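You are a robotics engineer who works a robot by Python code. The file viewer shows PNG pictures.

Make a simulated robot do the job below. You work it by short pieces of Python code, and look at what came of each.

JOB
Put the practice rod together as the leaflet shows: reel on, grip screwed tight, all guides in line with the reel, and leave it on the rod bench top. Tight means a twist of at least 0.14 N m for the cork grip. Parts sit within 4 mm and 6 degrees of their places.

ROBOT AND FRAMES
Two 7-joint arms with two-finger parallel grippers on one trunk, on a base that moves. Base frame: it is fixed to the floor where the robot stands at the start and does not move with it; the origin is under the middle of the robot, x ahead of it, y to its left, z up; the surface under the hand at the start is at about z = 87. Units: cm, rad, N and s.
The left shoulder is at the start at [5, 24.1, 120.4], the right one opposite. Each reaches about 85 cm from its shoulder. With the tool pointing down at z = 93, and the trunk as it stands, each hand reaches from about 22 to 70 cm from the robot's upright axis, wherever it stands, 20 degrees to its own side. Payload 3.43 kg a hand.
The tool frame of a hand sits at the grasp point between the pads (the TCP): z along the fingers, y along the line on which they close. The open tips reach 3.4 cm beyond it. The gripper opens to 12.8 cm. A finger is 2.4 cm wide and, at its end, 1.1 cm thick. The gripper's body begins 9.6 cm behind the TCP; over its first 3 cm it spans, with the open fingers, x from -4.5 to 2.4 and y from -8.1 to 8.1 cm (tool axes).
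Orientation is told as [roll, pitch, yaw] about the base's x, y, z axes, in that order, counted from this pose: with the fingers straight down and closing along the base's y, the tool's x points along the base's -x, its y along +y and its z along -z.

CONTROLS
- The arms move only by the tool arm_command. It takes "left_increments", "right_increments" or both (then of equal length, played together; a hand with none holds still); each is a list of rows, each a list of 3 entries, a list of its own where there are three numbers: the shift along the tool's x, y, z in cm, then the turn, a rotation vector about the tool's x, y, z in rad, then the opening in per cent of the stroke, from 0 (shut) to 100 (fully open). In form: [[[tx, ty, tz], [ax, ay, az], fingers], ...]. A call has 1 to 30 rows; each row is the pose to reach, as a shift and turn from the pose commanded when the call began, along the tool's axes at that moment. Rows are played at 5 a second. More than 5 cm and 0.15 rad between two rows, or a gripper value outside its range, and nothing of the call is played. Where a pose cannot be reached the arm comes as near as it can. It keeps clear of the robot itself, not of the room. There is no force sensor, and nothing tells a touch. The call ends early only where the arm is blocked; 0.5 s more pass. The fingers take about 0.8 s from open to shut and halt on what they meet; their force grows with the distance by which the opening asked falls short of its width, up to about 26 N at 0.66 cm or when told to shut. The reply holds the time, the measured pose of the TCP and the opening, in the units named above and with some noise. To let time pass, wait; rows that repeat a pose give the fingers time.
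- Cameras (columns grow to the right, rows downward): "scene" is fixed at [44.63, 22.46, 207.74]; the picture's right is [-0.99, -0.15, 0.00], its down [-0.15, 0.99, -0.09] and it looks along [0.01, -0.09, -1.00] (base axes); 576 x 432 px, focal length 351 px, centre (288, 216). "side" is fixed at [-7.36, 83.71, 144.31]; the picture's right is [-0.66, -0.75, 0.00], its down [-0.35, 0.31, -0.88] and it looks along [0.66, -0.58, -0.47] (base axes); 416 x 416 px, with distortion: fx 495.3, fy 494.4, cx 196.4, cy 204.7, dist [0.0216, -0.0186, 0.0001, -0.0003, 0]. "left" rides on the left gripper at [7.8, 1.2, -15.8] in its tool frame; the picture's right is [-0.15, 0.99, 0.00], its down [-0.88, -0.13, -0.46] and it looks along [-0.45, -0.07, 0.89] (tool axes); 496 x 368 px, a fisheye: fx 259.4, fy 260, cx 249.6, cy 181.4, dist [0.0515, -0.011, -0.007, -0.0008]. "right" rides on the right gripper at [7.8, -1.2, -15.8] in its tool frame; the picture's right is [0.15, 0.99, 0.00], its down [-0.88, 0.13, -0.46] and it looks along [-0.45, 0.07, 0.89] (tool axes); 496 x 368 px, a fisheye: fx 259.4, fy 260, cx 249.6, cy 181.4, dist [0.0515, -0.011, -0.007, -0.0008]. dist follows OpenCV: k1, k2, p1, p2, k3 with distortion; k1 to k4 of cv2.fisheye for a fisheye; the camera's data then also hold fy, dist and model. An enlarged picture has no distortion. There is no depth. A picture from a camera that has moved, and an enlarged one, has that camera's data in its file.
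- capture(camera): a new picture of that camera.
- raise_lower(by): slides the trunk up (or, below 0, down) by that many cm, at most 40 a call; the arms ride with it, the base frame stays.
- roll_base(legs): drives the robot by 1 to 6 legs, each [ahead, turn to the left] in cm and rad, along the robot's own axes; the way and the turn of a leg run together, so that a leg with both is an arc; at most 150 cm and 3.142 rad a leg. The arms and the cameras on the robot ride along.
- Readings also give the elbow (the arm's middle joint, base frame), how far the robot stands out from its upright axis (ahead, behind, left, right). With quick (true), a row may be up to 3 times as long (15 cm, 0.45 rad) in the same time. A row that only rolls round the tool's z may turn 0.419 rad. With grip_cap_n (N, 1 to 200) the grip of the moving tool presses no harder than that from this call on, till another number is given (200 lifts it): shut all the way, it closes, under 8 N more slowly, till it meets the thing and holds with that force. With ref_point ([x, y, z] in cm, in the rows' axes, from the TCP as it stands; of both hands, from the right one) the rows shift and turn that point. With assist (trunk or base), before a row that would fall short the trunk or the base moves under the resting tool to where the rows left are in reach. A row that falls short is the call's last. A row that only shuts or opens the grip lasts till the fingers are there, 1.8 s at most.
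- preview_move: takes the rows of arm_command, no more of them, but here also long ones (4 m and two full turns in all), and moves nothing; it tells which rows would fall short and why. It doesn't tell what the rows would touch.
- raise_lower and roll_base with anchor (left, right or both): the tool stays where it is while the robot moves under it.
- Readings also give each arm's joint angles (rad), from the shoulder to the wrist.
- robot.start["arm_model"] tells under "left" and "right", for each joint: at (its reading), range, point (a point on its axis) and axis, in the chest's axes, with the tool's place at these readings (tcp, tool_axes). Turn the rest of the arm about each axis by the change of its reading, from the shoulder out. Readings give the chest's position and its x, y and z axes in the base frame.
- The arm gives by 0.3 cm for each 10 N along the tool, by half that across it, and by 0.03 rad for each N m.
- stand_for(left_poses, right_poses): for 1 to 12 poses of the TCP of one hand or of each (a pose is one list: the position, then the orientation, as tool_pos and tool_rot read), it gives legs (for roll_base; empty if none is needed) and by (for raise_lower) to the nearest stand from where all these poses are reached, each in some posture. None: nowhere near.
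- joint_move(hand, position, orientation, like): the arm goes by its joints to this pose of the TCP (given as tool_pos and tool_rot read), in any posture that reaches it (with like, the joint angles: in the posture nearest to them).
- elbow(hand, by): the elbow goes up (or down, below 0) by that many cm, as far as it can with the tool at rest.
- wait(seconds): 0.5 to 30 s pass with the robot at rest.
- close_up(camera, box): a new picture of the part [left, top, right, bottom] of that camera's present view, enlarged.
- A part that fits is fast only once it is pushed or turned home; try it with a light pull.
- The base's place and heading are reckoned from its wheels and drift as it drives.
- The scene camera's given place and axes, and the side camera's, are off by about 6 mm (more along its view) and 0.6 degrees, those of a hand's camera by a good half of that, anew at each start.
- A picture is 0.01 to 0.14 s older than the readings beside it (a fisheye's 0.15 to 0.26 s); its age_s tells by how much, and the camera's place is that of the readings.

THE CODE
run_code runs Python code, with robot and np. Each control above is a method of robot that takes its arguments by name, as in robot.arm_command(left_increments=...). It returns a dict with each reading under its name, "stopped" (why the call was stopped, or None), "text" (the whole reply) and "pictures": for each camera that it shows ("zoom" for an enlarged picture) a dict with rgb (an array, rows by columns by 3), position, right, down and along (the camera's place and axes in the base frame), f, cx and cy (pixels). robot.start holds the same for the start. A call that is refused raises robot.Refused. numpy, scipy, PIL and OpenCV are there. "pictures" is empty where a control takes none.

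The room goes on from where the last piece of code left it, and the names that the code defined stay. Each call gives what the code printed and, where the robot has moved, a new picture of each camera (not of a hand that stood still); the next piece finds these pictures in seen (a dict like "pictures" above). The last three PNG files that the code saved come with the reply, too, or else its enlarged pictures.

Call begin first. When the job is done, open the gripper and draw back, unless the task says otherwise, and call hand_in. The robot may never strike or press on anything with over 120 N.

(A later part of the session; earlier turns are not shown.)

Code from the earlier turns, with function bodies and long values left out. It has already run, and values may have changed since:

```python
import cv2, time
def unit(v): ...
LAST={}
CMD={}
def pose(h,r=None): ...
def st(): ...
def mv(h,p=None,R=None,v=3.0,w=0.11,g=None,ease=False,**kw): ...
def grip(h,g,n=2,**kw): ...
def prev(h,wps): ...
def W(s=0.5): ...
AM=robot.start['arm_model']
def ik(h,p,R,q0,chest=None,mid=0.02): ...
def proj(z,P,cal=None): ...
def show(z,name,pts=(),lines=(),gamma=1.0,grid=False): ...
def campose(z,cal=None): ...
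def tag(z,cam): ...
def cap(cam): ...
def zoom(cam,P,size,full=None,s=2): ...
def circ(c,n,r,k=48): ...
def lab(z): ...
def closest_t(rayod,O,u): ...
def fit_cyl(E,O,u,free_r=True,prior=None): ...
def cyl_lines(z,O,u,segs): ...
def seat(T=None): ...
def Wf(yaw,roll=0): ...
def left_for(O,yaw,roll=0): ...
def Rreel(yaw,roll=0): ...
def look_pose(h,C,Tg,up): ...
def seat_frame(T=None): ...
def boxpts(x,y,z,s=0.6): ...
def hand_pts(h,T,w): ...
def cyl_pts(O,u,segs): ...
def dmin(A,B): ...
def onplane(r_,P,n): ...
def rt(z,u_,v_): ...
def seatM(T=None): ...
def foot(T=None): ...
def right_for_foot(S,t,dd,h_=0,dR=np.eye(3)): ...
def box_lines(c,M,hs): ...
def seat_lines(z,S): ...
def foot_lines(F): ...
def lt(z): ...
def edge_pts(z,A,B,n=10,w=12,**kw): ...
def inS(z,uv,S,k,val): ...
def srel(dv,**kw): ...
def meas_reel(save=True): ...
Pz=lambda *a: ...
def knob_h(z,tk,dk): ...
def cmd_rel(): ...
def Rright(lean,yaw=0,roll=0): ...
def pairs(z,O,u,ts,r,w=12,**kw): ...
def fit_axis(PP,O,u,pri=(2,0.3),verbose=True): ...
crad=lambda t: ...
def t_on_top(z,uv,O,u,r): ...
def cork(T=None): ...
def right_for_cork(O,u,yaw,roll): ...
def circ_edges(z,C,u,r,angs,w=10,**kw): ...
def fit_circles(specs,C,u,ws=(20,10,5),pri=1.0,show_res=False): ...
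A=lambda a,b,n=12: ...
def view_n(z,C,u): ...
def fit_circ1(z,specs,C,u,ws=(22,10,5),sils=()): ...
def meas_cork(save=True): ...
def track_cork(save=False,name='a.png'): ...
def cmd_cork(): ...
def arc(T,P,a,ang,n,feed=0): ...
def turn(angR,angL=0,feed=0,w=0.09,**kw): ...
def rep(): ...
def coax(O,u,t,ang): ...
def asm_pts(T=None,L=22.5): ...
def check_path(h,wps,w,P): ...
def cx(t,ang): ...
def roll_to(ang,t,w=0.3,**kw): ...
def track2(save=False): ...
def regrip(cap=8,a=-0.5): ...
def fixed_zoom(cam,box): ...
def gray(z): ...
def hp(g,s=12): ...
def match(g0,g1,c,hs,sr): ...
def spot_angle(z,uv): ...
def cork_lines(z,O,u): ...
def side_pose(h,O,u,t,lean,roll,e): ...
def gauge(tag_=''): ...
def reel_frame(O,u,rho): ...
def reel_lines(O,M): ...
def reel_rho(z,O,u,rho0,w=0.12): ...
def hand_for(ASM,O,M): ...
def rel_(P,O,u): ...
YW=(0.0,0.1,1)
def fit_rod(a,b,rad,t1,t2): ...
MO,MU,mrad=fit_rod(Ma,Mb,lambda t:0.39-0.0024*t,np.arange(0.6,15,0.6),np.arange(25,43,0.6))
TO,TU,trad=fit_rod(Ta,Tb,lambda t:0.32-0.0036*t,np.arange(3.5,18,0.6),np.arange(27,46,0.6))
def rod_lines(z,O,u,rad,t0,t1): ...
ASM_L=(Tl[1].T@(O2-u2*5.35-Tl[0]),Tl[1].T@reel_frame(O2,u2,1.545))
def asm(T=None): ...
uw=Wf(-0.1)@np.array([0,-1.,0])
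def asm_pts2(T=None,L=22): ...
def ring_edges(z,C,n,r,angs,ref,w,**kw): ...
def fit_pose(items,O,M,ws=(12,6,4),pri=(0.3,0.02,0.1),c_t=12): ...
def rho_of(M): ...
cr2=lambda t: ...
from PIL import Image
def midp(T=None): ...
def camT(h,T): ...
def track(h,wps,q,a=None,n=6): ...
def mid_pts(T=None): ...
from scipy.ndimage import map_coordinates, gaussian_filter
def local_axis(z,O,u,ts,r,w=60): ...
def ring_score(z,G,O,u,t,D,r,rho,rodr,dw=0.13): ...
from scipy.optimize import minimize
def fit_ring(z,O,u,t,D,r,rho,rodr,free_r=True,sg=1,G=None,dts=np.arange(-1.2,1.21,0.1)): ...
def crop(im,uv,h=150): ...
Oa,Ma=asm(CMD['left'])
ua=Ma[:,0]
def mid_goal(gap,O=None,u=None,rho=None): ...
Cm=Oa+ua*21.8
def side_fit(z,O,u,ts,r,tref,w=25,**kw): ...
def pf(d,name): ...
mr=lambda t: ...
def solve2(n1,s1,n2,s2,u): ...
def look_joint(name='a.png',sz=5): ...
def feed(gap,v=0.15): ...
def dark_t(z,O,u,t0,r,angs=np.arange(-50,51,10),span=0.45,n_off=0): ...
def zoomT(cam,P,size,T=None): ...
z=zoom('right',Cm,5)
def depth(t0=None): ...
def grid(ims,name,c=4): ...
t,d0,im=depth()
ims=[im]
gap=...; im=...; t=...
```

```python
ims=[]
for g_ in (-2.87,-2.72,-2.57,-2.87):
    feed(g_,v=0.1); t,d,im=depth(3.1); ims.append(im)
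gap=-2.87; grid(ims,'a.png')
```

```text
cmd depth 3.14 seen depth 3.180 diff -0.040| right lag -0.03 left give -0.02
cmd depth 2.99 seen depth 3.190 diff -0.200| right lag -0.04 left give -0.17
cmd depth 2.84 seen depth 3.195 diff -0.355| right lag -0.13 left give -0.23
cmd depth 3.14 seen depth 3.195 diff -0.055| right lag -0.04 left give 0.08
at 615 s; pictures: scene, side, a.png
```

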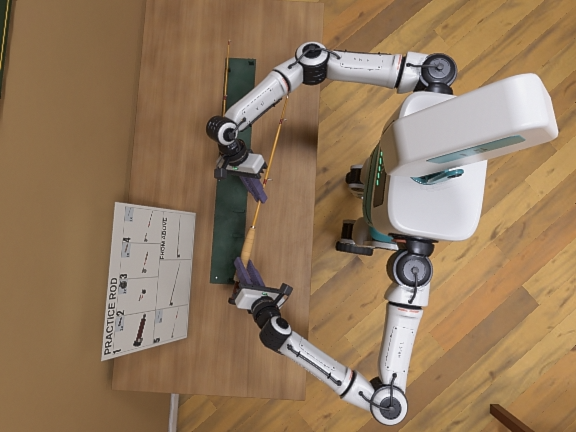

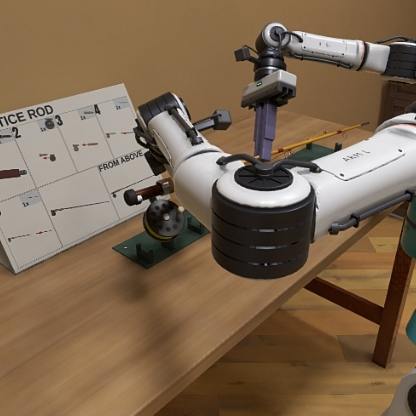

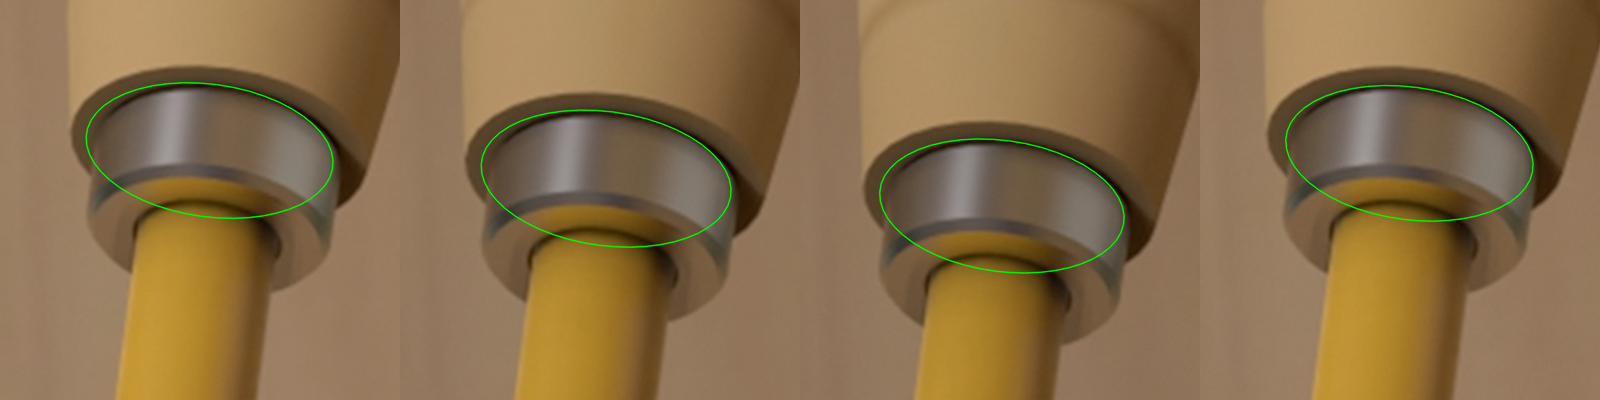

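```python
Om,Mm=midp(); print('mid origin t',(Om-Oa)@ua)
grip('right',0,n=3,grip_cap_n=3,log=False); grip('right',0,n=3,grip_cap_n=1,log=False)
grip('right',20,n=4,grip_cap_n=200,log=False); W(0.5)
zA=zoom('right',Om+ua*8,14); show(zA,'a.png',lines=rod_lines(zA,Om,Mm[:,0],mrad,3,16))
p,R=CMD['right']; mv('right',p-R[:,2]*7,v=1.2,ease=True); W(0.5); st()
zB=zoom('right',Om+ua*10,26); show(zB,'b.png',lines=rod_lines(zB,Om,Mm[:,0],mrad,3,25))
```

```text
mid origin t 18.930000000000064
left [ 55.88  31.6  105.76] [-0.706  0.39   1.148] w 2.55 err [ 0.1205  0.017  -0.0086] rot [ 0.0017  0.0012 -0.0043] 
    q [ 1.506  1.588 -1.518  2.032  1.943 -0.845  1.593] elb [ 16.83  55.43 122.65]
right [ 58.57   5.83 111.38] [-0.544  0.395 -1.902] w 2.55 err [ 0.0322 -0.0308  0.0253] rot [ 0.0026 -0.0042 -0.0041] 
    q [ 1.55   0.089 -1.223  0.93  -1.138  1.698 -0.415] elb [ 46.06 -24.81 122.69]
t 621.1 chest [10.08, 0.1, 122.71]
at 621 s; pictures: scene, right, side, a.png, b.png
```

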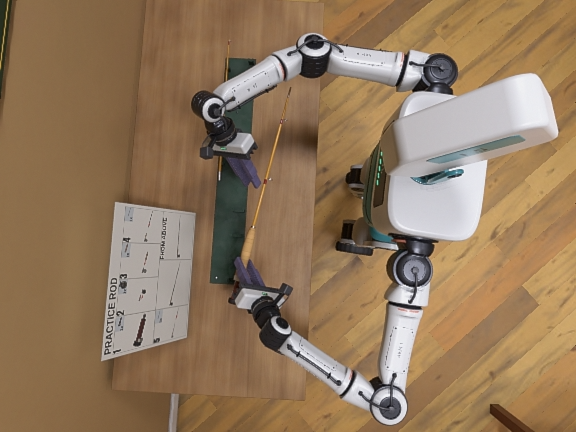

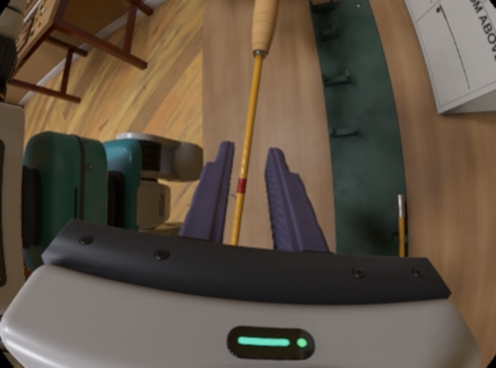

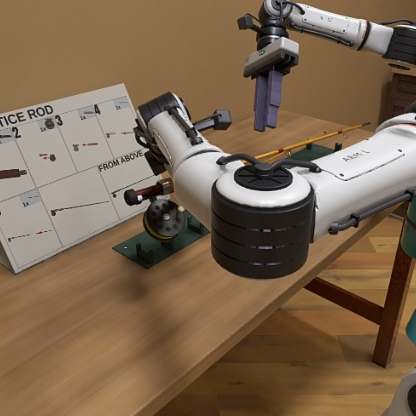

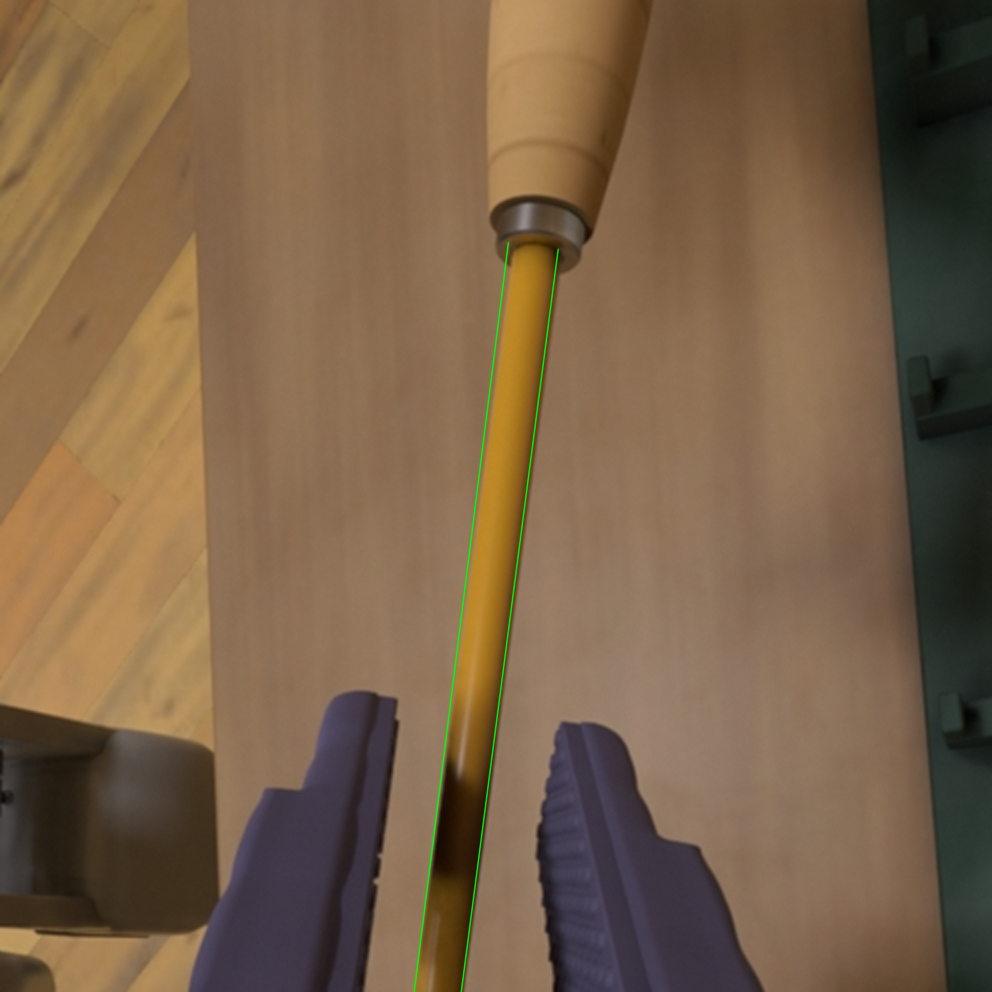

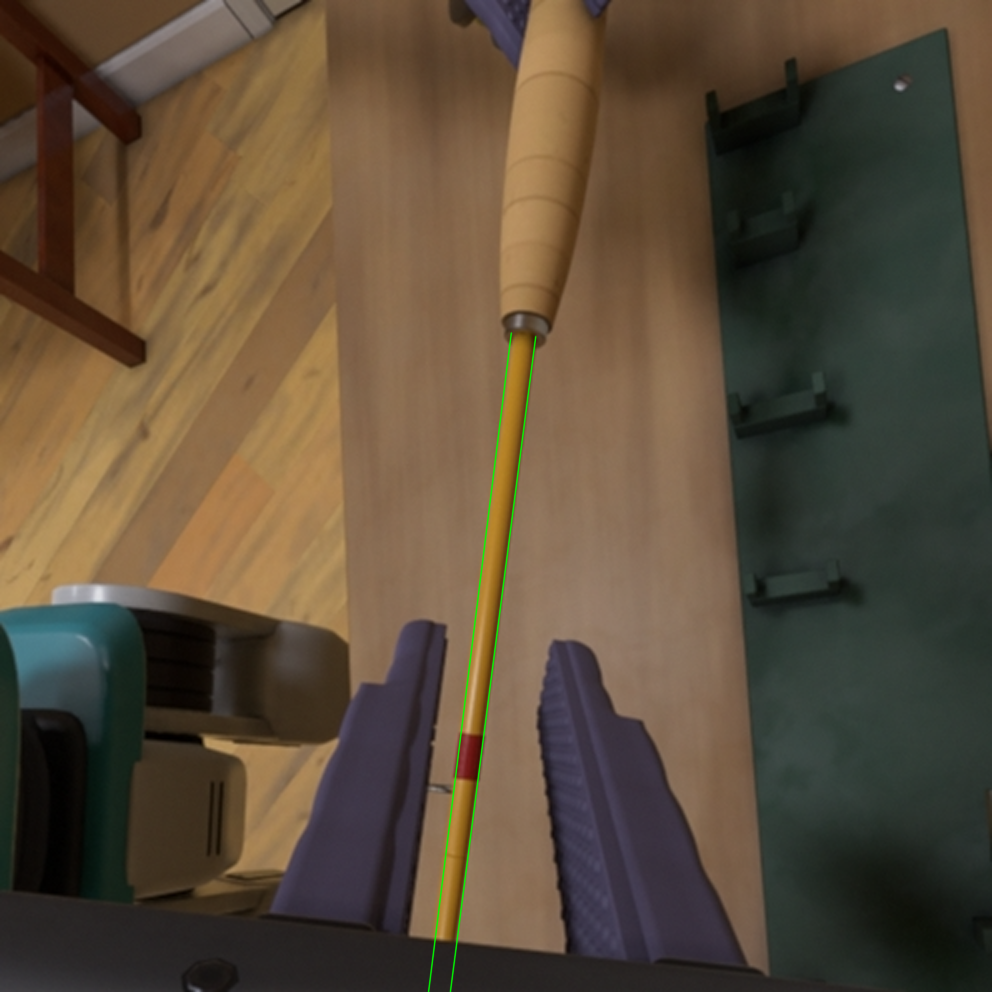

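```python
qR=np.array([1.55,0.089,-1.223,0.93,-1.138,1.698,-0.415])
Om=Oa+ua*18.9; um=ua.copy()
PL=np.vstack([asm_pts2(CMD['left'],66.2),hand_pts('left',CMD['left'],2.6),cyl_pts(Om,um,[(17.5,18.7,2.3),(36.5,37.7,2.0)])])
V=[side_pose('right',Om,um,24,0.5,0.83,-5),side_pose('right',Om,um,43,0.5,0.83,-5),side_pose('right',Om,um,50,0.5,0.7,-4),side_pose('right',Om,um,50,0.5,0.1,-4),side_pose('right',Om,um,50,0.5,-0.5,-4)]
check_path('right',V,2.6,PL)
q=qR;a=CMD['right']
for b in V:
    q,e,m=track('right',[b],q,a); print(np.round(b[0],1),np.round(q,2),e,m); a=b
prev('right',V)
```

```text
clearance [2.3, 2.1, 3.4, 5.0, 5.0]
[ 58.7  -6.2 109. ] [ 1.64  0.29 -1.73  0.78 -0.53  1.82 -0.68] 0.001 0.19
[ 56.8 -25.1 109. ] [ 1.75  0.62 -2.    0.82 -0.48  2.01 -0.97] 0.001 0.0
[ 54.9 -31.5 109. ] [ 1.79  0.83 -1.93  0.97 -0.64  1.98 -1.05] 0.001 0.0
[ 51.4 -31.2 110.5] [ 1.73  1.3  -1.5   1.74 -1.02  1.59 -0.94] 0.001 0.12
[ 47.7 -30.8 109.7] [ 1.03  1.85 -0.91  2.32 -1.18  0.9  -1.15] 0.001 0.19
every row is in reach
at 621 s; pictures: scene, side
```

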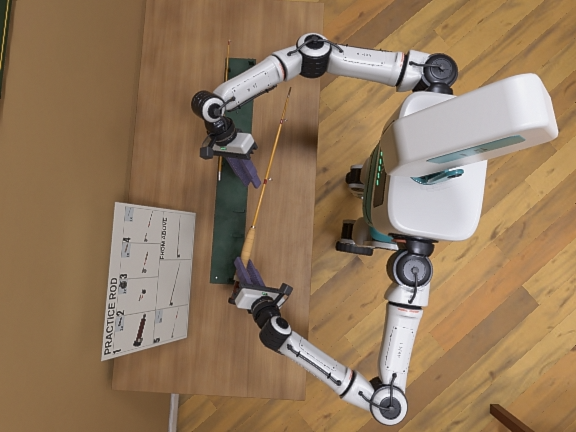

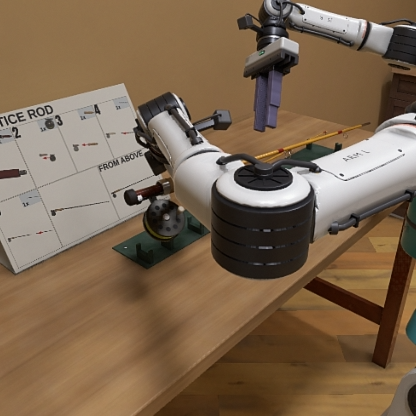

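```python
V=[side_pose('right',Om,um,24,0.5,0.7,-5),side_pose('right',Om,um,43,0.45,0.5,-5),side_pose('right',Om,um,51,0.45,0.35,-4),side_pose('right',Om,um,51,0.5,-0.4,-4)]
q=qR;a=CMD['right']
for b in V:
    q,e,m=track('right',[b],q,a); print(np.round(b[0],1),np.round(q,2),e,m); a=b
check_path('right',V,2.6,PL)
Z=[]
for i,b in enumerate(V):
    mv('right',*b,v=2.2,w=0.08,ease=True); W(0.7)
    d={}
    d['g1']=zoom('right',Om+um*18.1,7) if i==0 else None
    d['g2']=zoom('right',Om+um*37.1,7) if i>0 else None
    d['f']=zoom('right',Om+um*44.5,7) if i>1 else None
    d['w']=zoom('right',Om+um*[14,35,42,42][i],22)
    Z.append(d)
st()
ims=[]
for d in Z:
    for k,t,D,r in (('g1',18.15,1.33,0.78),('g2',37.2,1.16,0.64),('f',37.2,1.16,0.64)):
        if d[k] is not None:
            M=reel_frame(0,um,0.905); im=show(d[k],None,pts=[Om+um*47.05],lines=[circ(Om+um*t+M[:,1]*D,um,r)]+rod_lines(d[k],Om,um,mrad,3,43.7),gamma=0.8)
            ims.append(cv2.resize(im,(500,500),interpolation=cv2.INTER_AREA))
grid(ims,'a.png',3)
```

```text
[ 58.   -6.2 109.6] [ 1.68  0.39 -1.71  1.   -0.61  1.68 -0.64] 0.0 0.33
[ 55.1 -24.6 110.6] [ 1.84  0.86 -1.8   1.3  -0.75  1.75 -0.86] 0.0 0.26
[ 53.  -32.  110.3] [ 1.87  1.1  -1.75  1.44 -0.89  1.75 -0.98] 0.0 0.25
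[ 48.2 -31.8 110. ] [ 0.82  1.82 -0.68  2.22 -1.09  1.   -1.17] 0.0 0.29
clearance [2.4, 2.1, 3.5, 5.5]
left [ 55.88  31.6  105.76] [-0.706  0.39   1.148] w 2.55 err [ 0.1205  0.017  -0.0086] rot [ 0.0017  0.0012 -0.0043] 
    q [ 1.506  1.588 -1.518  2.032  1.943 -0.845  1.593] elb [ 16.83  55.43 122.65]
right [ 48.24 -31.72 110.04] [ 0.443  0.453 -1.467] w 2.55 err [0.0888 0.1083 0.0585] rot [-0.0049  0.0049 -0.0032] 
    q [ 1.176  1.73  -0.972  2.215 -1.178  1.112 -1.096] elb [ 12.43 -54.89 125.1 ]
t 634.1 chest [10.08, 0.1, 122.71]
at 634 s; pictures: scene, right, side, a.png
```

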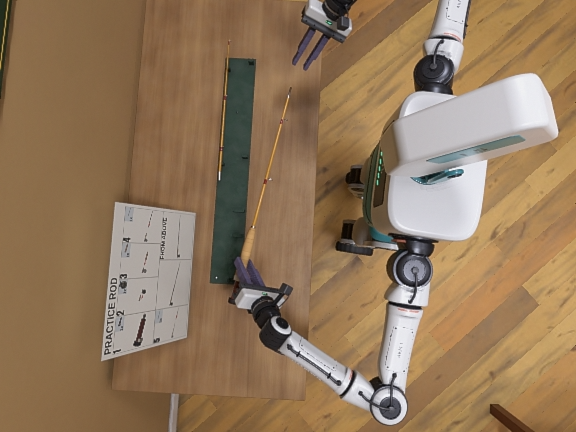

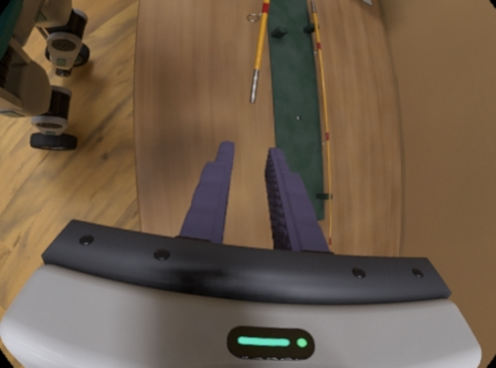

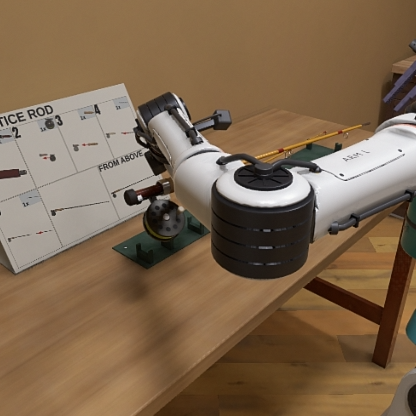

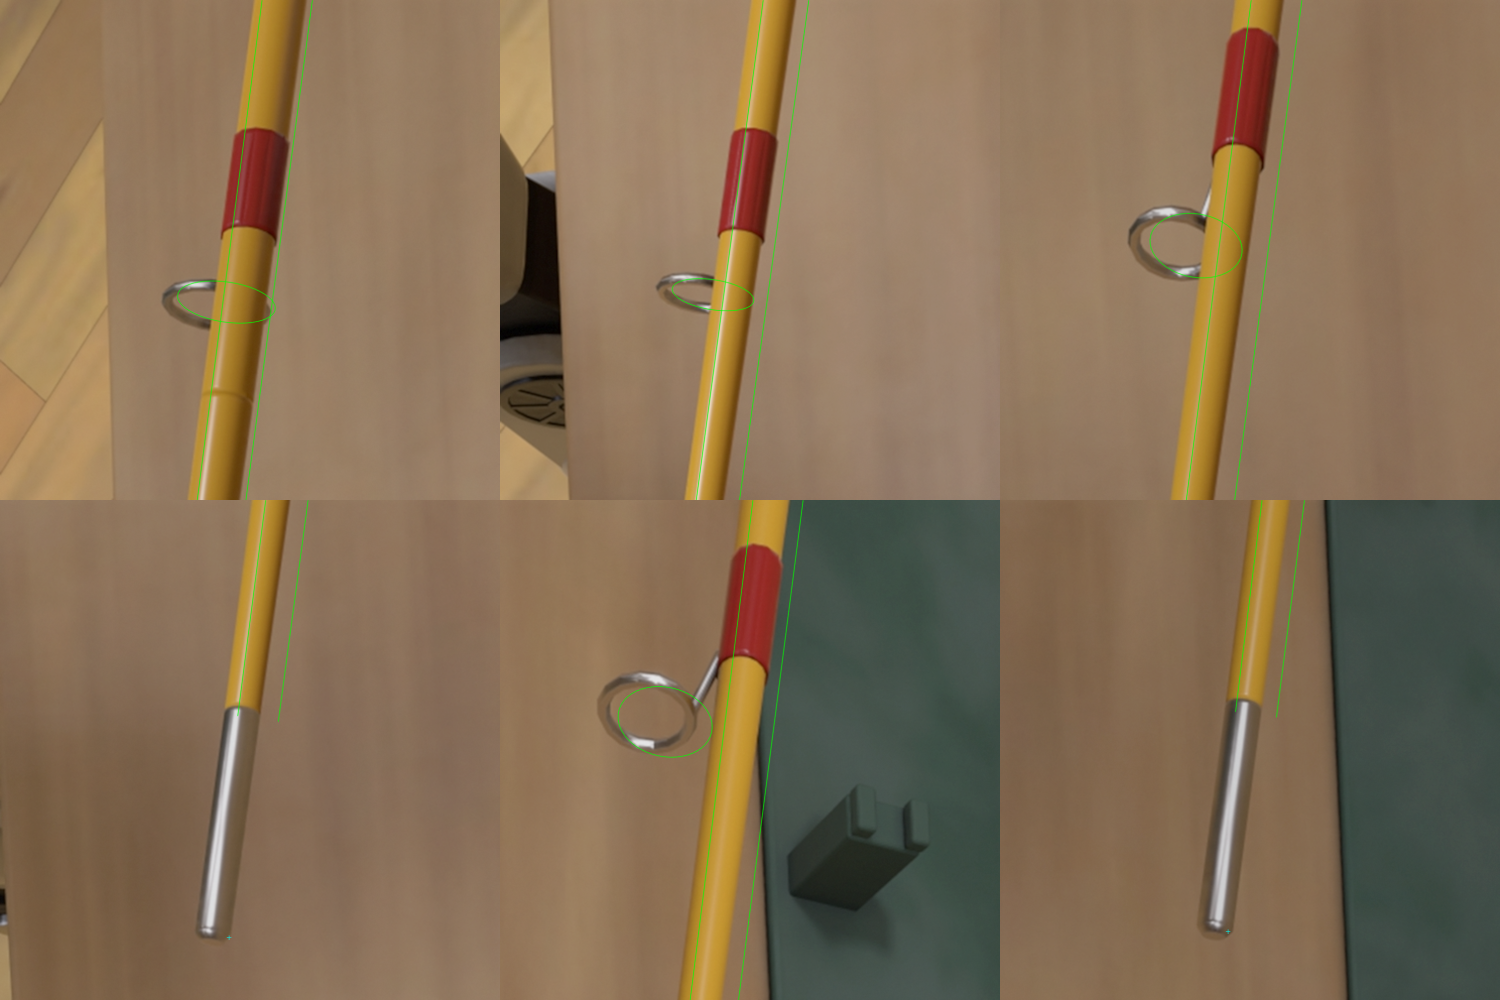

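```python
from scipy.ndimage import gaussian_gradient_magnitude
def ring_score2(z,G,O,u,t,D,r,rho,rodr,wr=0.075):
    M=reel_frame(0,u,rho); C=O+u*t+M[:,1]*D; a=np.linspace(0,2*np.pi,120,endpoint=False)
    P=C+r*(np.outer(np.cos(a),M[:,1])+np.outer(np.sin(a),M[:,2]))
    n=view_n(z,C,u); vis=np.clip((abs((P-O)@n)-rodr-0.12)/0.1,0,1)
    uv=proj(z,P); tn=np.roll(uv,-1,0)-np.roll(uv,1,0); ln=np.linalg.norm(tn,axis=1); tn/=ln[:,None]; nr=np.c_[-tn[:,1],tn[:,0]]
    k=z['f']*z['s']/np.linalg.norm(C-campose(z)[0])*wr
    S=lambda q:map_coordinates(G,[q[:,1],q[:,0]],order=1,mode='nearest')
    v=S(uv+nr*k)+S(uv-nr*k)+S(uv)-1.5*(S(uv+nr*k*2.2)+S(uv-nr*k*2.2))
    return (v*vis).sum()/len(a),P
def gradimg(z):
    L=lab(z); return np.sqrt(np.sqrt(sum(gaussian_gradient_magnitude(L[...,c].astype(float)*w,2.0)**2 for c,w in enumerate((1,1.5,1.5)))))
def fit_ring2(z,O,u,t,D,r,rho,rodr,free='trho',G=None,span=0.2):
    G=gradimg(z) if G is None else G
    ks=[0,1]+([2] if 'R' in free else [])+([3] if 'D' in free else [])
    def val(x):
        y=np.zeros(4); y[ks]=x; return ring_score2(z,G,O,u,t+y[0],D+y[3],r+y[2],rho+y[1],rodr),y
    best=max((val(np.r_[dt,dr,np.zeros(len(ks)-2)])[0][0],dt,dr) for dt in np.arange(-0.4,0.41,0.05) for dr in np.arange(-span,span+0.01,0.03))
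    x0=np.r_[best[1],best[2],np.zeros(len(ks)-2)]
    s=minimize(lambda x:-val(x)[0][0],x0,method='Nelder-Mead',options=dict(initial_simplex=np.vstack([x0,x0+np.eye(len(ks))*0.03]),xatol=1e-3))
    (sc,P),y=val(s.x); return dict(t=t+y[0],rho=rho+y[1],r=r+y[2],D=D+y[3],sc=sc,P=P)
# axis
PP=[]; loc=[]
for i,d in enumerate(Z):
    for k,ts in (('g1',np.r_[np.arange(14.3,15.9,0.2),np.arange(19,21,0.2)]),('g2',np.r_[np.arange(33,34.8,0.2),np.arange(38.2,40.5,0.2)]),('f',np.arange(40.6,43.4,0.2))):
        z=d[k]
        if z is None: continue
        O2,u2,sd=local_axis(z,Om,um,ts,mr); f=side_fit(z,O2,u2,ts,mr,np.mean(ts),w=10,wt=YW)
        loc.append((i,k,z,f)); PP+=pairs(z,f['O'],f['u'],ts,mr,8,wt=YW)
        print(i,k,'s %.3f'%((f['O']+f['u']*np.mean(ts)-Om)@f['n']),'r %.3f res %.4f'%(f['r'],f['res']))
Of,uf=fit_axis(PP,Om,um,pri=(0.05,0.02))
print('ferrule end',Of+uf*47.05,'model',Om+um*47.05)
ims=[]
for i,k,z,f in loc:
    if k=='f': continue
    t,D,r=(18.15,1.33,0.76) if k=='g1' else (37.2,1.16,0.64)
    n=f['n']; Ox=Of+n*((f['O']+f['u']*t-(Of+uf*t))@n)
    g=fit_ring2(z,Ox,uf,t,D,r,0.905,mr(t),free='R' if i==0 else ('RD' if i==3 else ''))
    print(i,k,{a:round(b,3) for a,b in g.items() if a!='P'})
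    ims.append(crop(show(z,None,lines=[g['P']]+rod_lines(z,Ox,uf,mrad,t-4,t+4),gamma=0.8),proj(z,g['P'].mean(0)),200))
grid(ims,'a.png')
```

```text
0 g1 s 0.075 r 0.391 res 0.0009
1 g2 s 0.075 r 0.301 res 0.0005
2 g2 s 0.878 r 0.295 res 0.0004
2 f s 0.249 r 0.284 res 0.0004
3 g2 s 0.421 r 0.297 res 0.0006
3 f s 0.059 r 0.286 res 0.0002
axis fit n 91 med res 0.0046 [ 56.0661  22.1991 103.9811] [-0.1044 -0.9945  0.0018]
ferrule end [ 51.1531 -24.5936 104.0653] model [ 51.416  -24.6205 104.    ]
0 g1 {'t': np.float64(18.229), 'rho': np.float64(0.99), 'r': np.float64(0.718), 'D': np.float64(1.33), 'sc': np.float64(2.192)}
1 g2 {'t': np.float64(37.167), 'rho': np.float64(0.888), 'r': np.float64(0.64), 'D': np.float64(1.16), 'sc': np.float64(1.841)}
2 g2 {'t': np.float64(37.167), 'rho': np.float64(0.905), 'r': np.float64(0.64), 'D': np.float64(1.16), 'sc': np.float64(1.634)}
3 g2 {'t': np.float64(37.309), 'rho': np.float64(1.048), 'r': np.float64(0.625), 'D': np.float64(1.162), 'sc': np.float64(2.599)}
at 634 s; pictures: a.png
```

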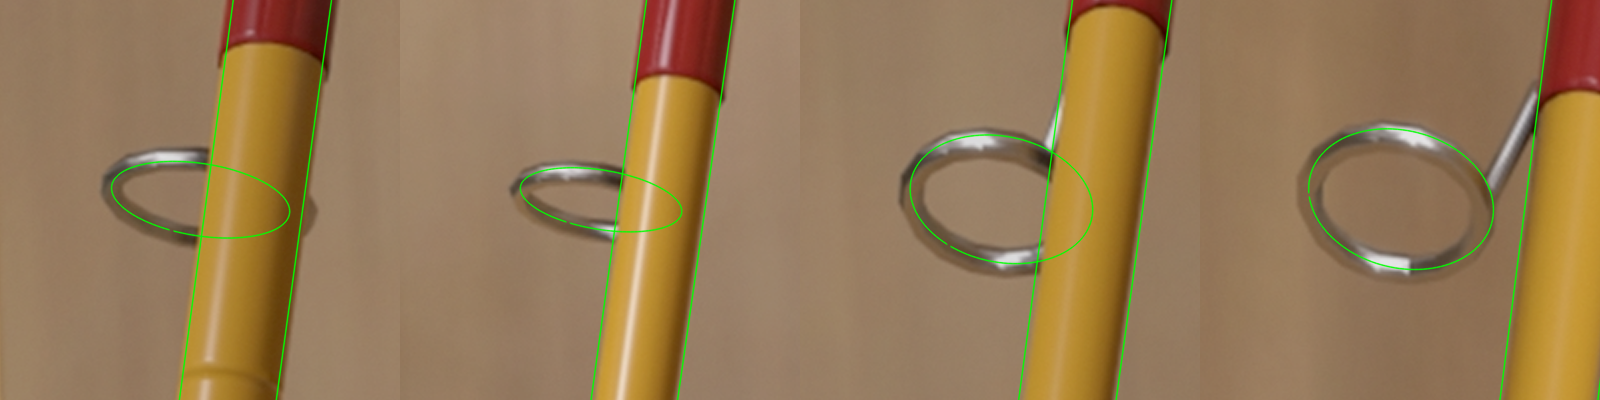

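```python
TO=np.array(TO,float); TU=unit(np.array(TU,float))
# mid section in the left hand's commanded frame
pL,RL=CMD['left']; MID_L=(RL.T@(Of-pL),RL.T@reel_frame(0,uf,0.903))
def midL(T=None):
    p,R=T or CMD['left']; return p+R@MID_L[0],R@MID_L[1]
def left_pts(T=None):
    T=T or CMD['left']; O,M=midL(T)
    return np.vstack([asm_pts2(T,66.2),hand_pts('left',T,2.6),cyl_pts(O,M[:,0],[(17.5,18.7,2.3),(36.5,37.7,2.0)])])
qL=np.array([1.506,1.588,-1.518,2.032,1.943,-0.845,1.593]); qR=np.array([1.176,1.73,-0.972,2.215,-1.178,1.112,-1.096])
Lpark=hand_for(ASM_L,[56,55,104],reel_frame(0,Wf(-0.22)@[0,-1,0],0.9))
Lw2=hand_for(ASM_L,[58,51,104],reel_frame(0,uw,0.9))
print('L',track('left',[Lpark],qL),track('left',[Lpark,Lw2],qL))
O,M=midL(Lpark); print('ferrule end parked',O+M[:,0]*47.05)
Tt=side_pose('right',TO,TU,8.7,0.4,-0.5,1.25); Tth=side_pose('right',TO,TU,8.7,0.4,-0.5,-4)
w1=(np.array([60,-26,110.]),Rright(0.45,0.05,-0.4))
print('R',track('right',[w1,Tth,Tt],qR)); check_path('right',[w1,Tth,Tt],2.6,left_pts(Lpark))
print('min z',hand_pts('right',Tt,2.0)[:,2].min())
O,M=midL(Lw2); u=M[:,0]
for roll in (0.1,0.2,0.3):
    print(roll,track('right',[Tth,w1,side_pose('right',O,u,47.05+8.7+3,0.4,roll,1.25),side_pose('right',O,u,47.05+8.7-3.5,0.4,roll,1.25)],qR))
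```

```text
L (array([ 1.3588,  1.6962, -1.3979,  1.6125,  2.3241, -1.1734,  0.9288]), np.float64(0.0), np.float64(0.53)) (array([ 1.2093,  1.6594, -1.2489,  1.761 ,  2.2057, -0.977 ,  1.1993]), np.float64(0.0), np.float64(0.53))
ferrule end parked [ 41.35    -9.3022 104.0653]
R (array([-1.1519,  2.5656,  0.7347,  1.7554, -1.5105,  0.2623, -0.6355]), np.float64(8.791), np.float64(0.0))
clearance [19.7, 13.3, 13.4]
min z 87.97959746508418
0.1 (array([ 1.6622,  1.1088, -1.5184,  1.9459, -1.1737,  1.4109, -0.6106]), np.float64(0.0), np.float64(0.31))
0.2 (array([ 1.6883,  1.0601, -1.5705,  1.8494, -1.0895,  1.457 , -0.6387]), np.float64(0.0), np.float64(0.31))
0.3 (array([ 1.707 ,  1.0099, -1.6216,  1.7514, -1.008 ,  1.5052, -0.6666]), np.float64(0.0), np.float64(0.31))
at 634 s; pictures: none, as the robot has not moved
```

```python
q0=np.array([1.108,0.859,-1.407,1.861,-2.084,0.752,-0.742])
print(np.round(AM['right']['range'],2).tolist())
for roll in (-0.3,-0.4,-0.5):
    T_=side_pose('right',TO,TU,8.7,0.4,roll,1.25); q,e,m=ik('right',*T_,q0); print(roll,np.round(q,2),round(e,3),round(m,2))
w0=(np.array([56,-28,111.]),Rright(0.45,0.0,-0.1)); w1=(np.array([65,-16,106.]),Rright(0.42,0.1,-0.2))
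Tt=side_pose('right',TO,TU,8.7,0.4,-0.4,1.25); Tth=side_pose('right',TO,TU,8.7,0.4,-0.4,-4)
q=qR;a=CMD['right']
for b in [w0,w1,Tth,Tt]:
    q,e,m=track('right',[b],q,a); print(np.round(b[0],1),np.round(q,2),e,m); a=b
check_path('right',[w0,w1,Tth,Tt],2.6,left_pts(Lpark))
prev('right',[w0,w1,Tth,Tt]); prev('left',[Lpark])
print([k for k in LAST.keys()])
```

```text
[[-1.15, 2.97], [-0.4, 2.57], [-2.57, 2.57], [0.03, 2.51], [-2.86, 2.86], [-2.01, 2.01], [-3.0, 3.0]]
-0.3 [ 1.33  0.4  -1.48  1.19 -1.62  1.01 -0.99] 0.0 0.8
-0.4 [ 1.3   0.46 -1.48  1.31 -1.74  0.92 -0.92] 0.0 0.86
-0.5 [ 1.28  0.51 -1.49  1.42 -1.88  0.84 -0.83] 0.0 0.91
[ 56. -28. 111.] [-0.59  2.15  0.55  1.74 -0.72  1.13 -1.27] 0.0 0.36
[ 65. -16. 106.] [-1.01  2.48  0.85  1.52 -0.77  0.91 -1.23] 0.001 0.08
[69.6 -6.7 96.8] [-1.15  2.57  0.82  1.68 -1.18  0.44 -0.91] 4.962 0.0
[71.3 -4.5 92.3] [-1.15  2.57  0.76  1.72 -1.23  0.33 -0.86] 9.396 0.0
clearance [19.6, 18.8, 15.2, 15.2]
every row is in reach
every row is in reach
['stopped', 'text', 'time', 'left_tool_pos', 'left_tool_rot', 'left_grip_width', 'left_joint angles', 'left_elbow', 'right_tool_pos', 'right_tool_rot', 'right_grip_width', 'right_joint angles', 'right_elbow', 'trunk travel left (down, up)', 'robot x, y, heading', 'stands out', 'chest position', 'chest axes', 'pictures']
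at 634 s; pictures: scene, side
```

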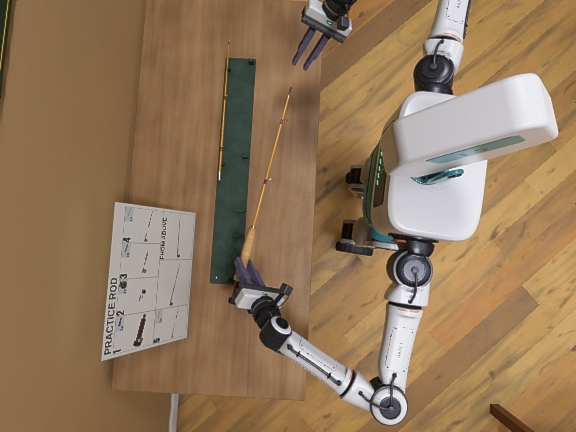

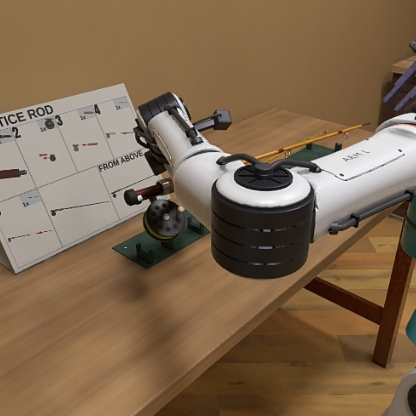

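```python
mv('left',*Lpark,v=1.5,w=0.02,ease=True)
w0=(np.array([55,-29,111.]),Rright(0.45,0.0,0.1))
mv('right',*w0,v=2.5,w=0.08,ease=True); st()
mv('right',*w1,v=2.5,w=0.08,ease=True); st()
```

```text
left [ 52.69  45.95 105.75] [-0.703  0.387  1.036] w 2.55 err [ 0.0417  0.0311 -0.0186] rot [0.0058 0.0019 0.0026] 
    q [ 1.478  1.698 -1.499  1.614  2.299 -1.185  0.946] elb [ 13.45  55.28 123.  ]
right [ 54.92 -28.91 111.05] [-0.111  0.446 -1.62 ] w 2.55 err [-0.08  0.09  0.05] rot [-0.0016  0.0001 -0.001 ] 
    q [ 1.354  1.042 -0.963  1.578 -1.229  1.831 -0.916] elb [ 31.8  -50.28 120.19]
t 640.1 chest [10.08, 0.1, 122.71]
left [ 52.69  45.87 105.72] [-0.703  0.387  1.036] w 2.55 err [ 0.0417 -0.0489 -0.0486] rot [0.0058 0.0019 0.0026] 
    q [ 1.475  1.702 -1.491  1.618  2.299 -1.189  0.951] elb [ 13.18  55.1  122.75]
right [ 64.93 -15.95 105.98] [ 0.218  0.412 -1.379] w 2.55 err [-0.07  0.05 -0.02] rot [0.0008 0.0006 0.0035] 
    q [ 1.382  0.737 -1.138  1.517 -1.503  1.461 -0.972] elb [ 38.57 -43.55 118.62]
t 642.6 chest [10.18, -0.04, 122.39]
at 643 s; pictures: scene, right, left, side
```

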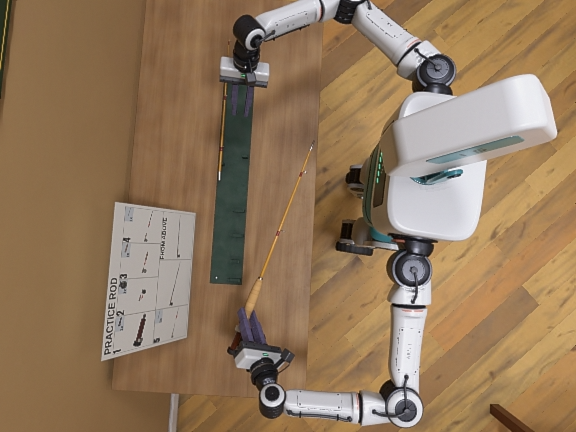

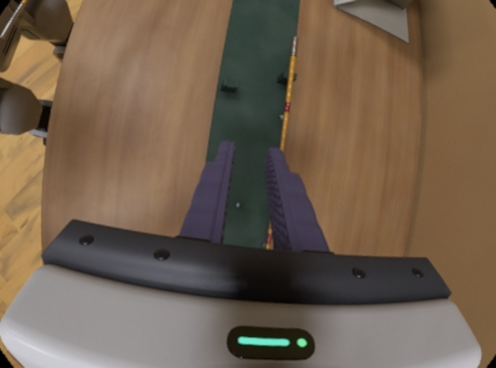

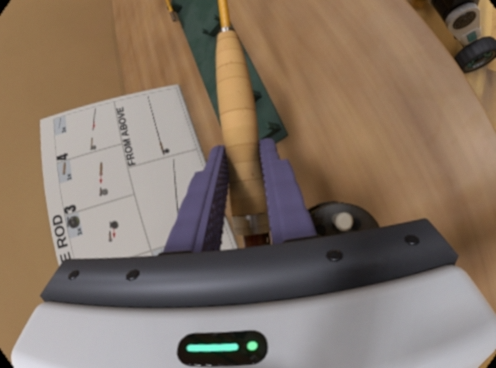

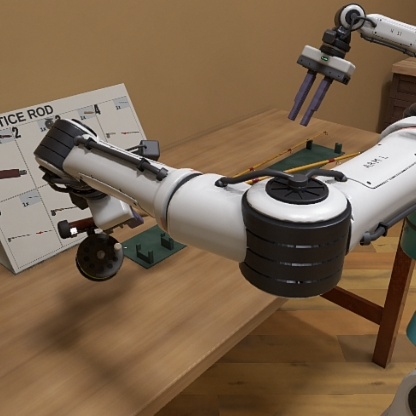

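```python
qR=np.array([1.382,0.737,-1.138,1.517,-1.503,1.461,-0.972])
V=[side_pose('right',TO,TU,15,0.45,0.15,-3),side_pose('right',TO,TU,15,0.45,-0.75,-3.5),Tth]
q=qR;a=CMD['right']
for b in V:
    q,e,m=track('right',[b],q,a); print(np.round(b[0],1),np.round(q,2),e,m, round(hand_pts('right',b,2.6)[:,2].min(),1)); a=b
check_path('right',V,2.6,left_pts())
r=prev('right',V)
```

```text
[ 73.8 -12.5  96.1] [ 1.47  0.04 -1.36  0.13 -1.33  1.62 -1.55] 1.51 0.1 92.2
[ 68.7 -13.3  95. ] [ 1.03  0.86 -1.23  1.76 -2.07  0.7  -0.93] 0.0 0.61 90.6
[69.6 -6.7 96.8] [ 1.38  0.57 -1.47  1.47 -1.71  0.99 -0.86] 0.0 0.78 92.4
clearance [19.2, 11.0, 11.6]
right hand would fall short: row 1 (row 1: the arm is stretched; short by 1.7 cm and 0.052 rad; another posture of the arm reaches the last pose; with assist the robot looks for a place from which the rows are in reach)
at 643 s; pictures: scene, side
```

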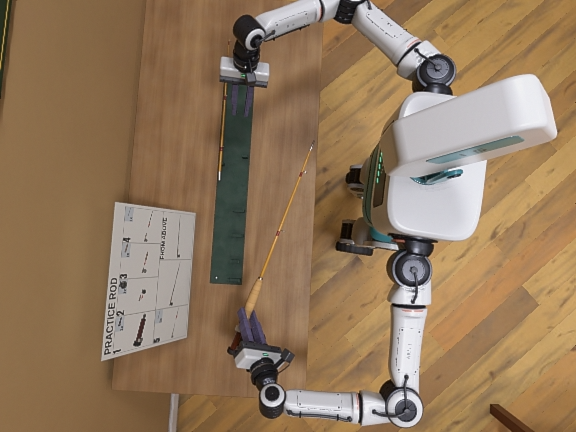

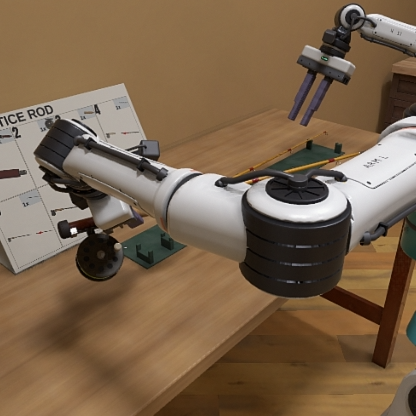

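```python
V=[side_pose('right',TO,TU,15,0.45,-0.08,-3),side_pose('right',TO,TU,15,0.45,-0.8,-3.5),Tth]
r=prev('right',V)
assert 'every row' in r['text']
ZT=[]; tr=lambda t:trad[0]+trad[1]*t
for i,b in enumerate(V):
    mv('right',*b,v=2.0,w=0.08,ease=True); W(0.7)
    ZT.append(dict(g=zoom('right',TO+TU*11.5,6),f=zoom('right',TO+TU*4.5,10)))
st()
ims=[]
for k in 'gf':
    for d in ZT:
        M=reel_frame(0,TU,0.2); im=show(d[k],None,pts=[TO],lines=[circ(TO+TU*12.1+M[:,1]*1.1,TU,0.55),circ(TO,TU,0.42)]+rod_lines(d[k],TO,TU,trad,3,16),gamma=0.8)
        ims.append(cv2.resize(im,(500,500),interpolation=cv2.INTER_AREA))
grid(ims,'a.png',3)
```

```text
every row is in reach
left [ 52.69  45.87 105.72] [-0.703  0.387  1.036] w 2.55 err [ 0.0417 -0.0489 -0.0486] rot [0.0058 0.0019 0.0026] 
    q [ 1.475  1.702 -1.491  1.618  2.297 -1.189  0.951] elb [ 13.18  55.1  122.75]
right [69.62 -6.6  96.7 ] [ 0.431  0.378 -1.304] w 2.55 err [-0.0213  0.1264 -0.0507] rot [0.0037 0.0016 0.0016] 
    q [ 1.215  0.527 -1.213  1.461 -1.843  1.136 -0.909] elb [ 41.18 -38.33 113.17]
t 652.4 chest [10.18, -0.04, 122.39]
at 652 s; pictures: scene, right, side, a.png
```

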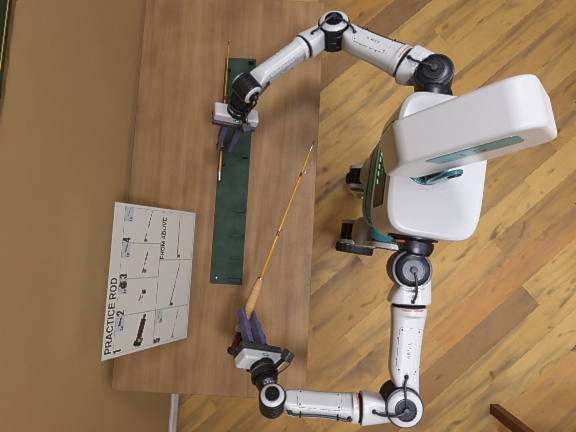

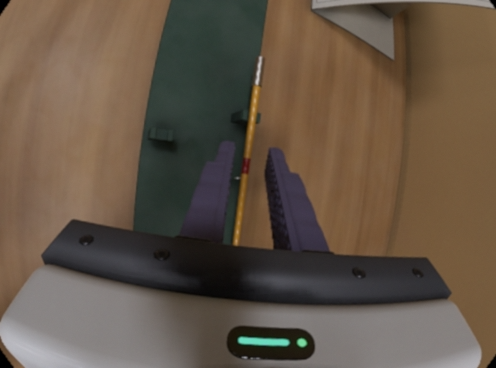

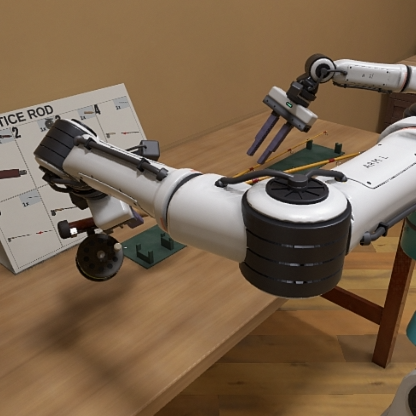

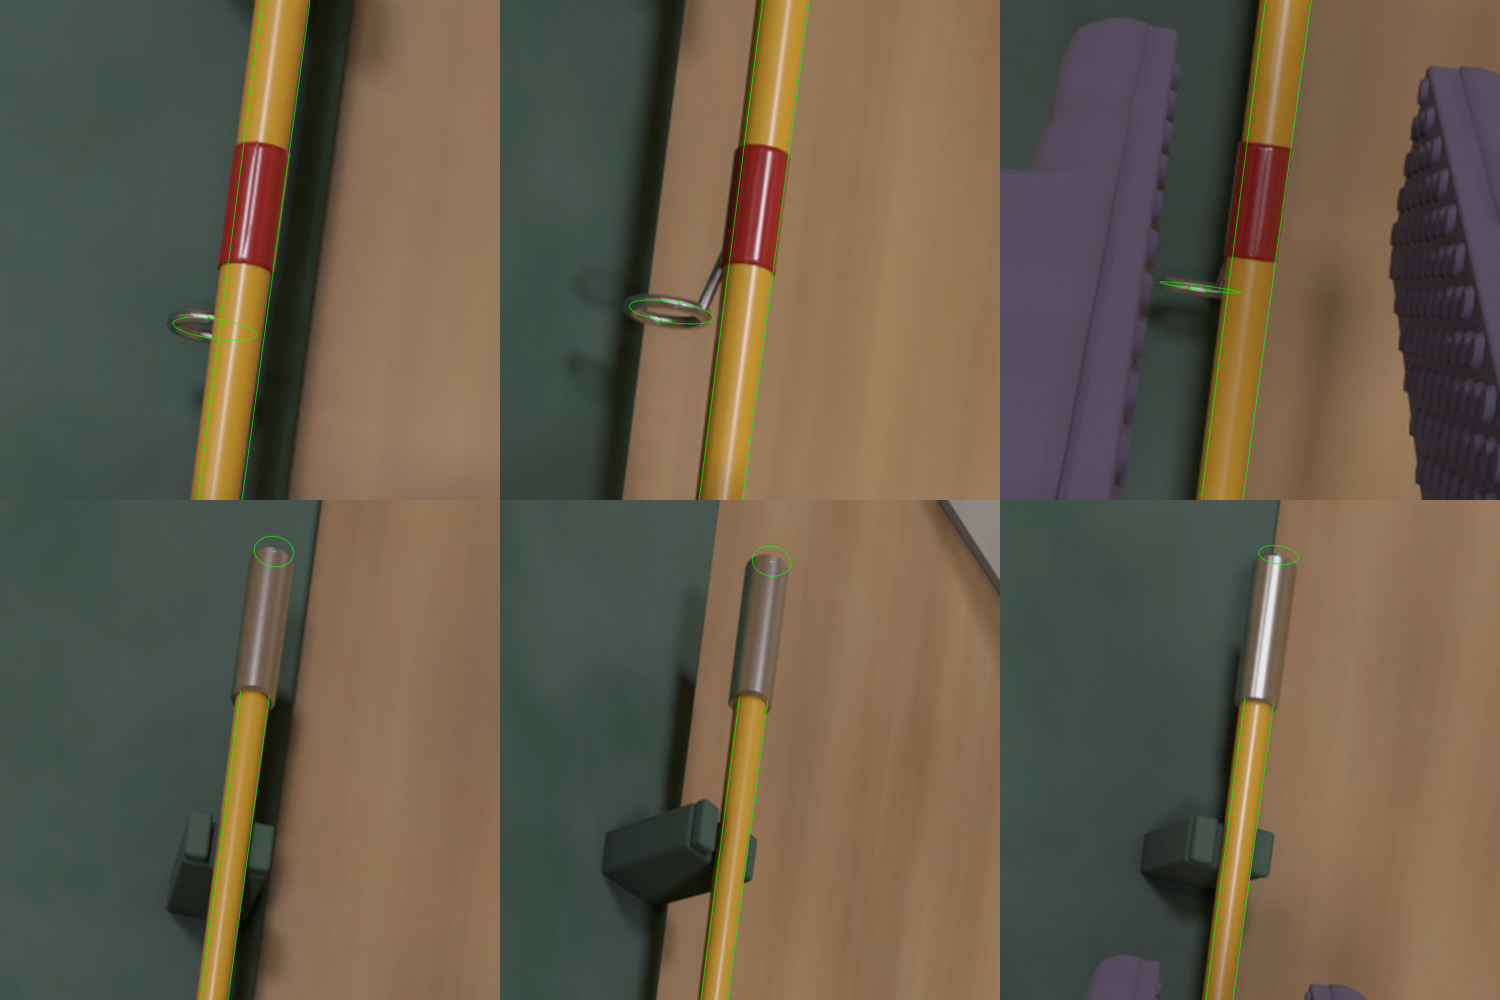

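```python
PP=[]; loc=[]
for i,d in enumerate(ZT):
    for k,ts in (('g',np.r_[np.arange(8.6,9.9,0.15),np.arange(12.8,14.4,0.15)]),('f',np.r_[np.arange(3.6,5.3,0.15),np.arange(7.4,9.4,0.15)])):
        z=d[k]; f=side_fit(z,TO,TU,ts,tr,np.mean(ts),w=25,wt=YW); loc.append((i,k,z,f)); PP+=pairs(z,f['O'],f['u'],ts,tr,8,wt=YW); pf(f,'%d %s'%(i,k))
TO2,TU2=fit_axis(PP,TO,TU,pri=(0.1,0.002))
def shifted(f,O,u,t): return O+f['n']*((f['O']+f['u']*t-(O+u*t))@f['n'])
gl=[(z,shifted(f,TO2,TU2,12.1),gradimg(z)) for i,k,z,f in loc if k=='g']
def tot(x): return -sum(ring_score2(z,G,Ox,TU2,x[3+j],x[1],x[2],x[0],0.29)[0] for j,(z,Ox,G) in enumerate(gl))
x0=np.array([0.2,1.1,0.55,12.1,12.1,12.1]); s=minimize(tot,x0,method='Nelder-Mead',options=dict(initial_simplex=np.vstack([x0,x0+np.eye(6)*0.03]),xatol=1e-3,maxiter=3000)); print(np.round(s.x,3))
x=s.x; ims=[]
for j,(z,Ox,G) in enumerate(gl):
    P=ring_score2(z,G,Ox,TU2,x[3+j],x[1],x[2],x[0],0.29)[1]
    ims.append(crop(show(z,None,lines=[P]+rod_lines(z,Ox,TU2,trad,8,16),gamma=0.8),proj(z,P.mean(0)),200))
for i,k,z,f in loc:
    if k=='f':
        Ox=shifted(f,TO2,TU2,2); C,n,e=fit_circ1(z,[(0,0.42,np.arange(-60,61,10))],Ox+TU2*0.25,TU2,ws=(14,8,5)); print('mouth t',(C-TO2)@TU2,(C-Ox)@n,e)
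        ims.append(crop(show(z,None,lines=[circ(C,TU2,0.42)],gamma=0.8),proj(z,C+TU2),200))
grid(ims,'a.png',3)
```

```text
0 g s 0.059 k 0.0029 N 20 res 0.0002 r 0.302 [-0.99 -0.1  -0.13]
0 f s 0.038 k 0.0042 N 26 res 0.0006 r 0.341 [-0.99 -0.1  -0.13]
1 g s 0.014 k -0.0028 N 20 res 0.0008 r 0.280 [-0.66 -0.06 -0.75]
1 f s 0.021 k -0.0027 N 26 res 0.0014 r 0.300 [-0.66 -0.06 -0.75]
2 g s 0.043 k -0.0001 N 20 res 0.0003 r 0.303 [-0.9  -0.09 -0.43]
2 f s 0.054 k -0.0003 N 25 res 0.0004 r 0.333 [-0.9  -0.09 -0.43]
axis fit n 137 med res 0.0028 [71.0819  5.1087 90.5218] [ 0.0976 -0.9952 -0.0008]
[ 0.22   1.129  0.449 12.107 12.131 12.111]
mouth t 0.20597425131572042 0.012050584020737854 0.5912392030031945
mouth t 0.17396739997140198 0.035673185727666916 0.2880968374167646
mouth t 0.1960548842367206 -0.024358881162280844 0.3789267864596637
at 652 s; pictures: a.png
```

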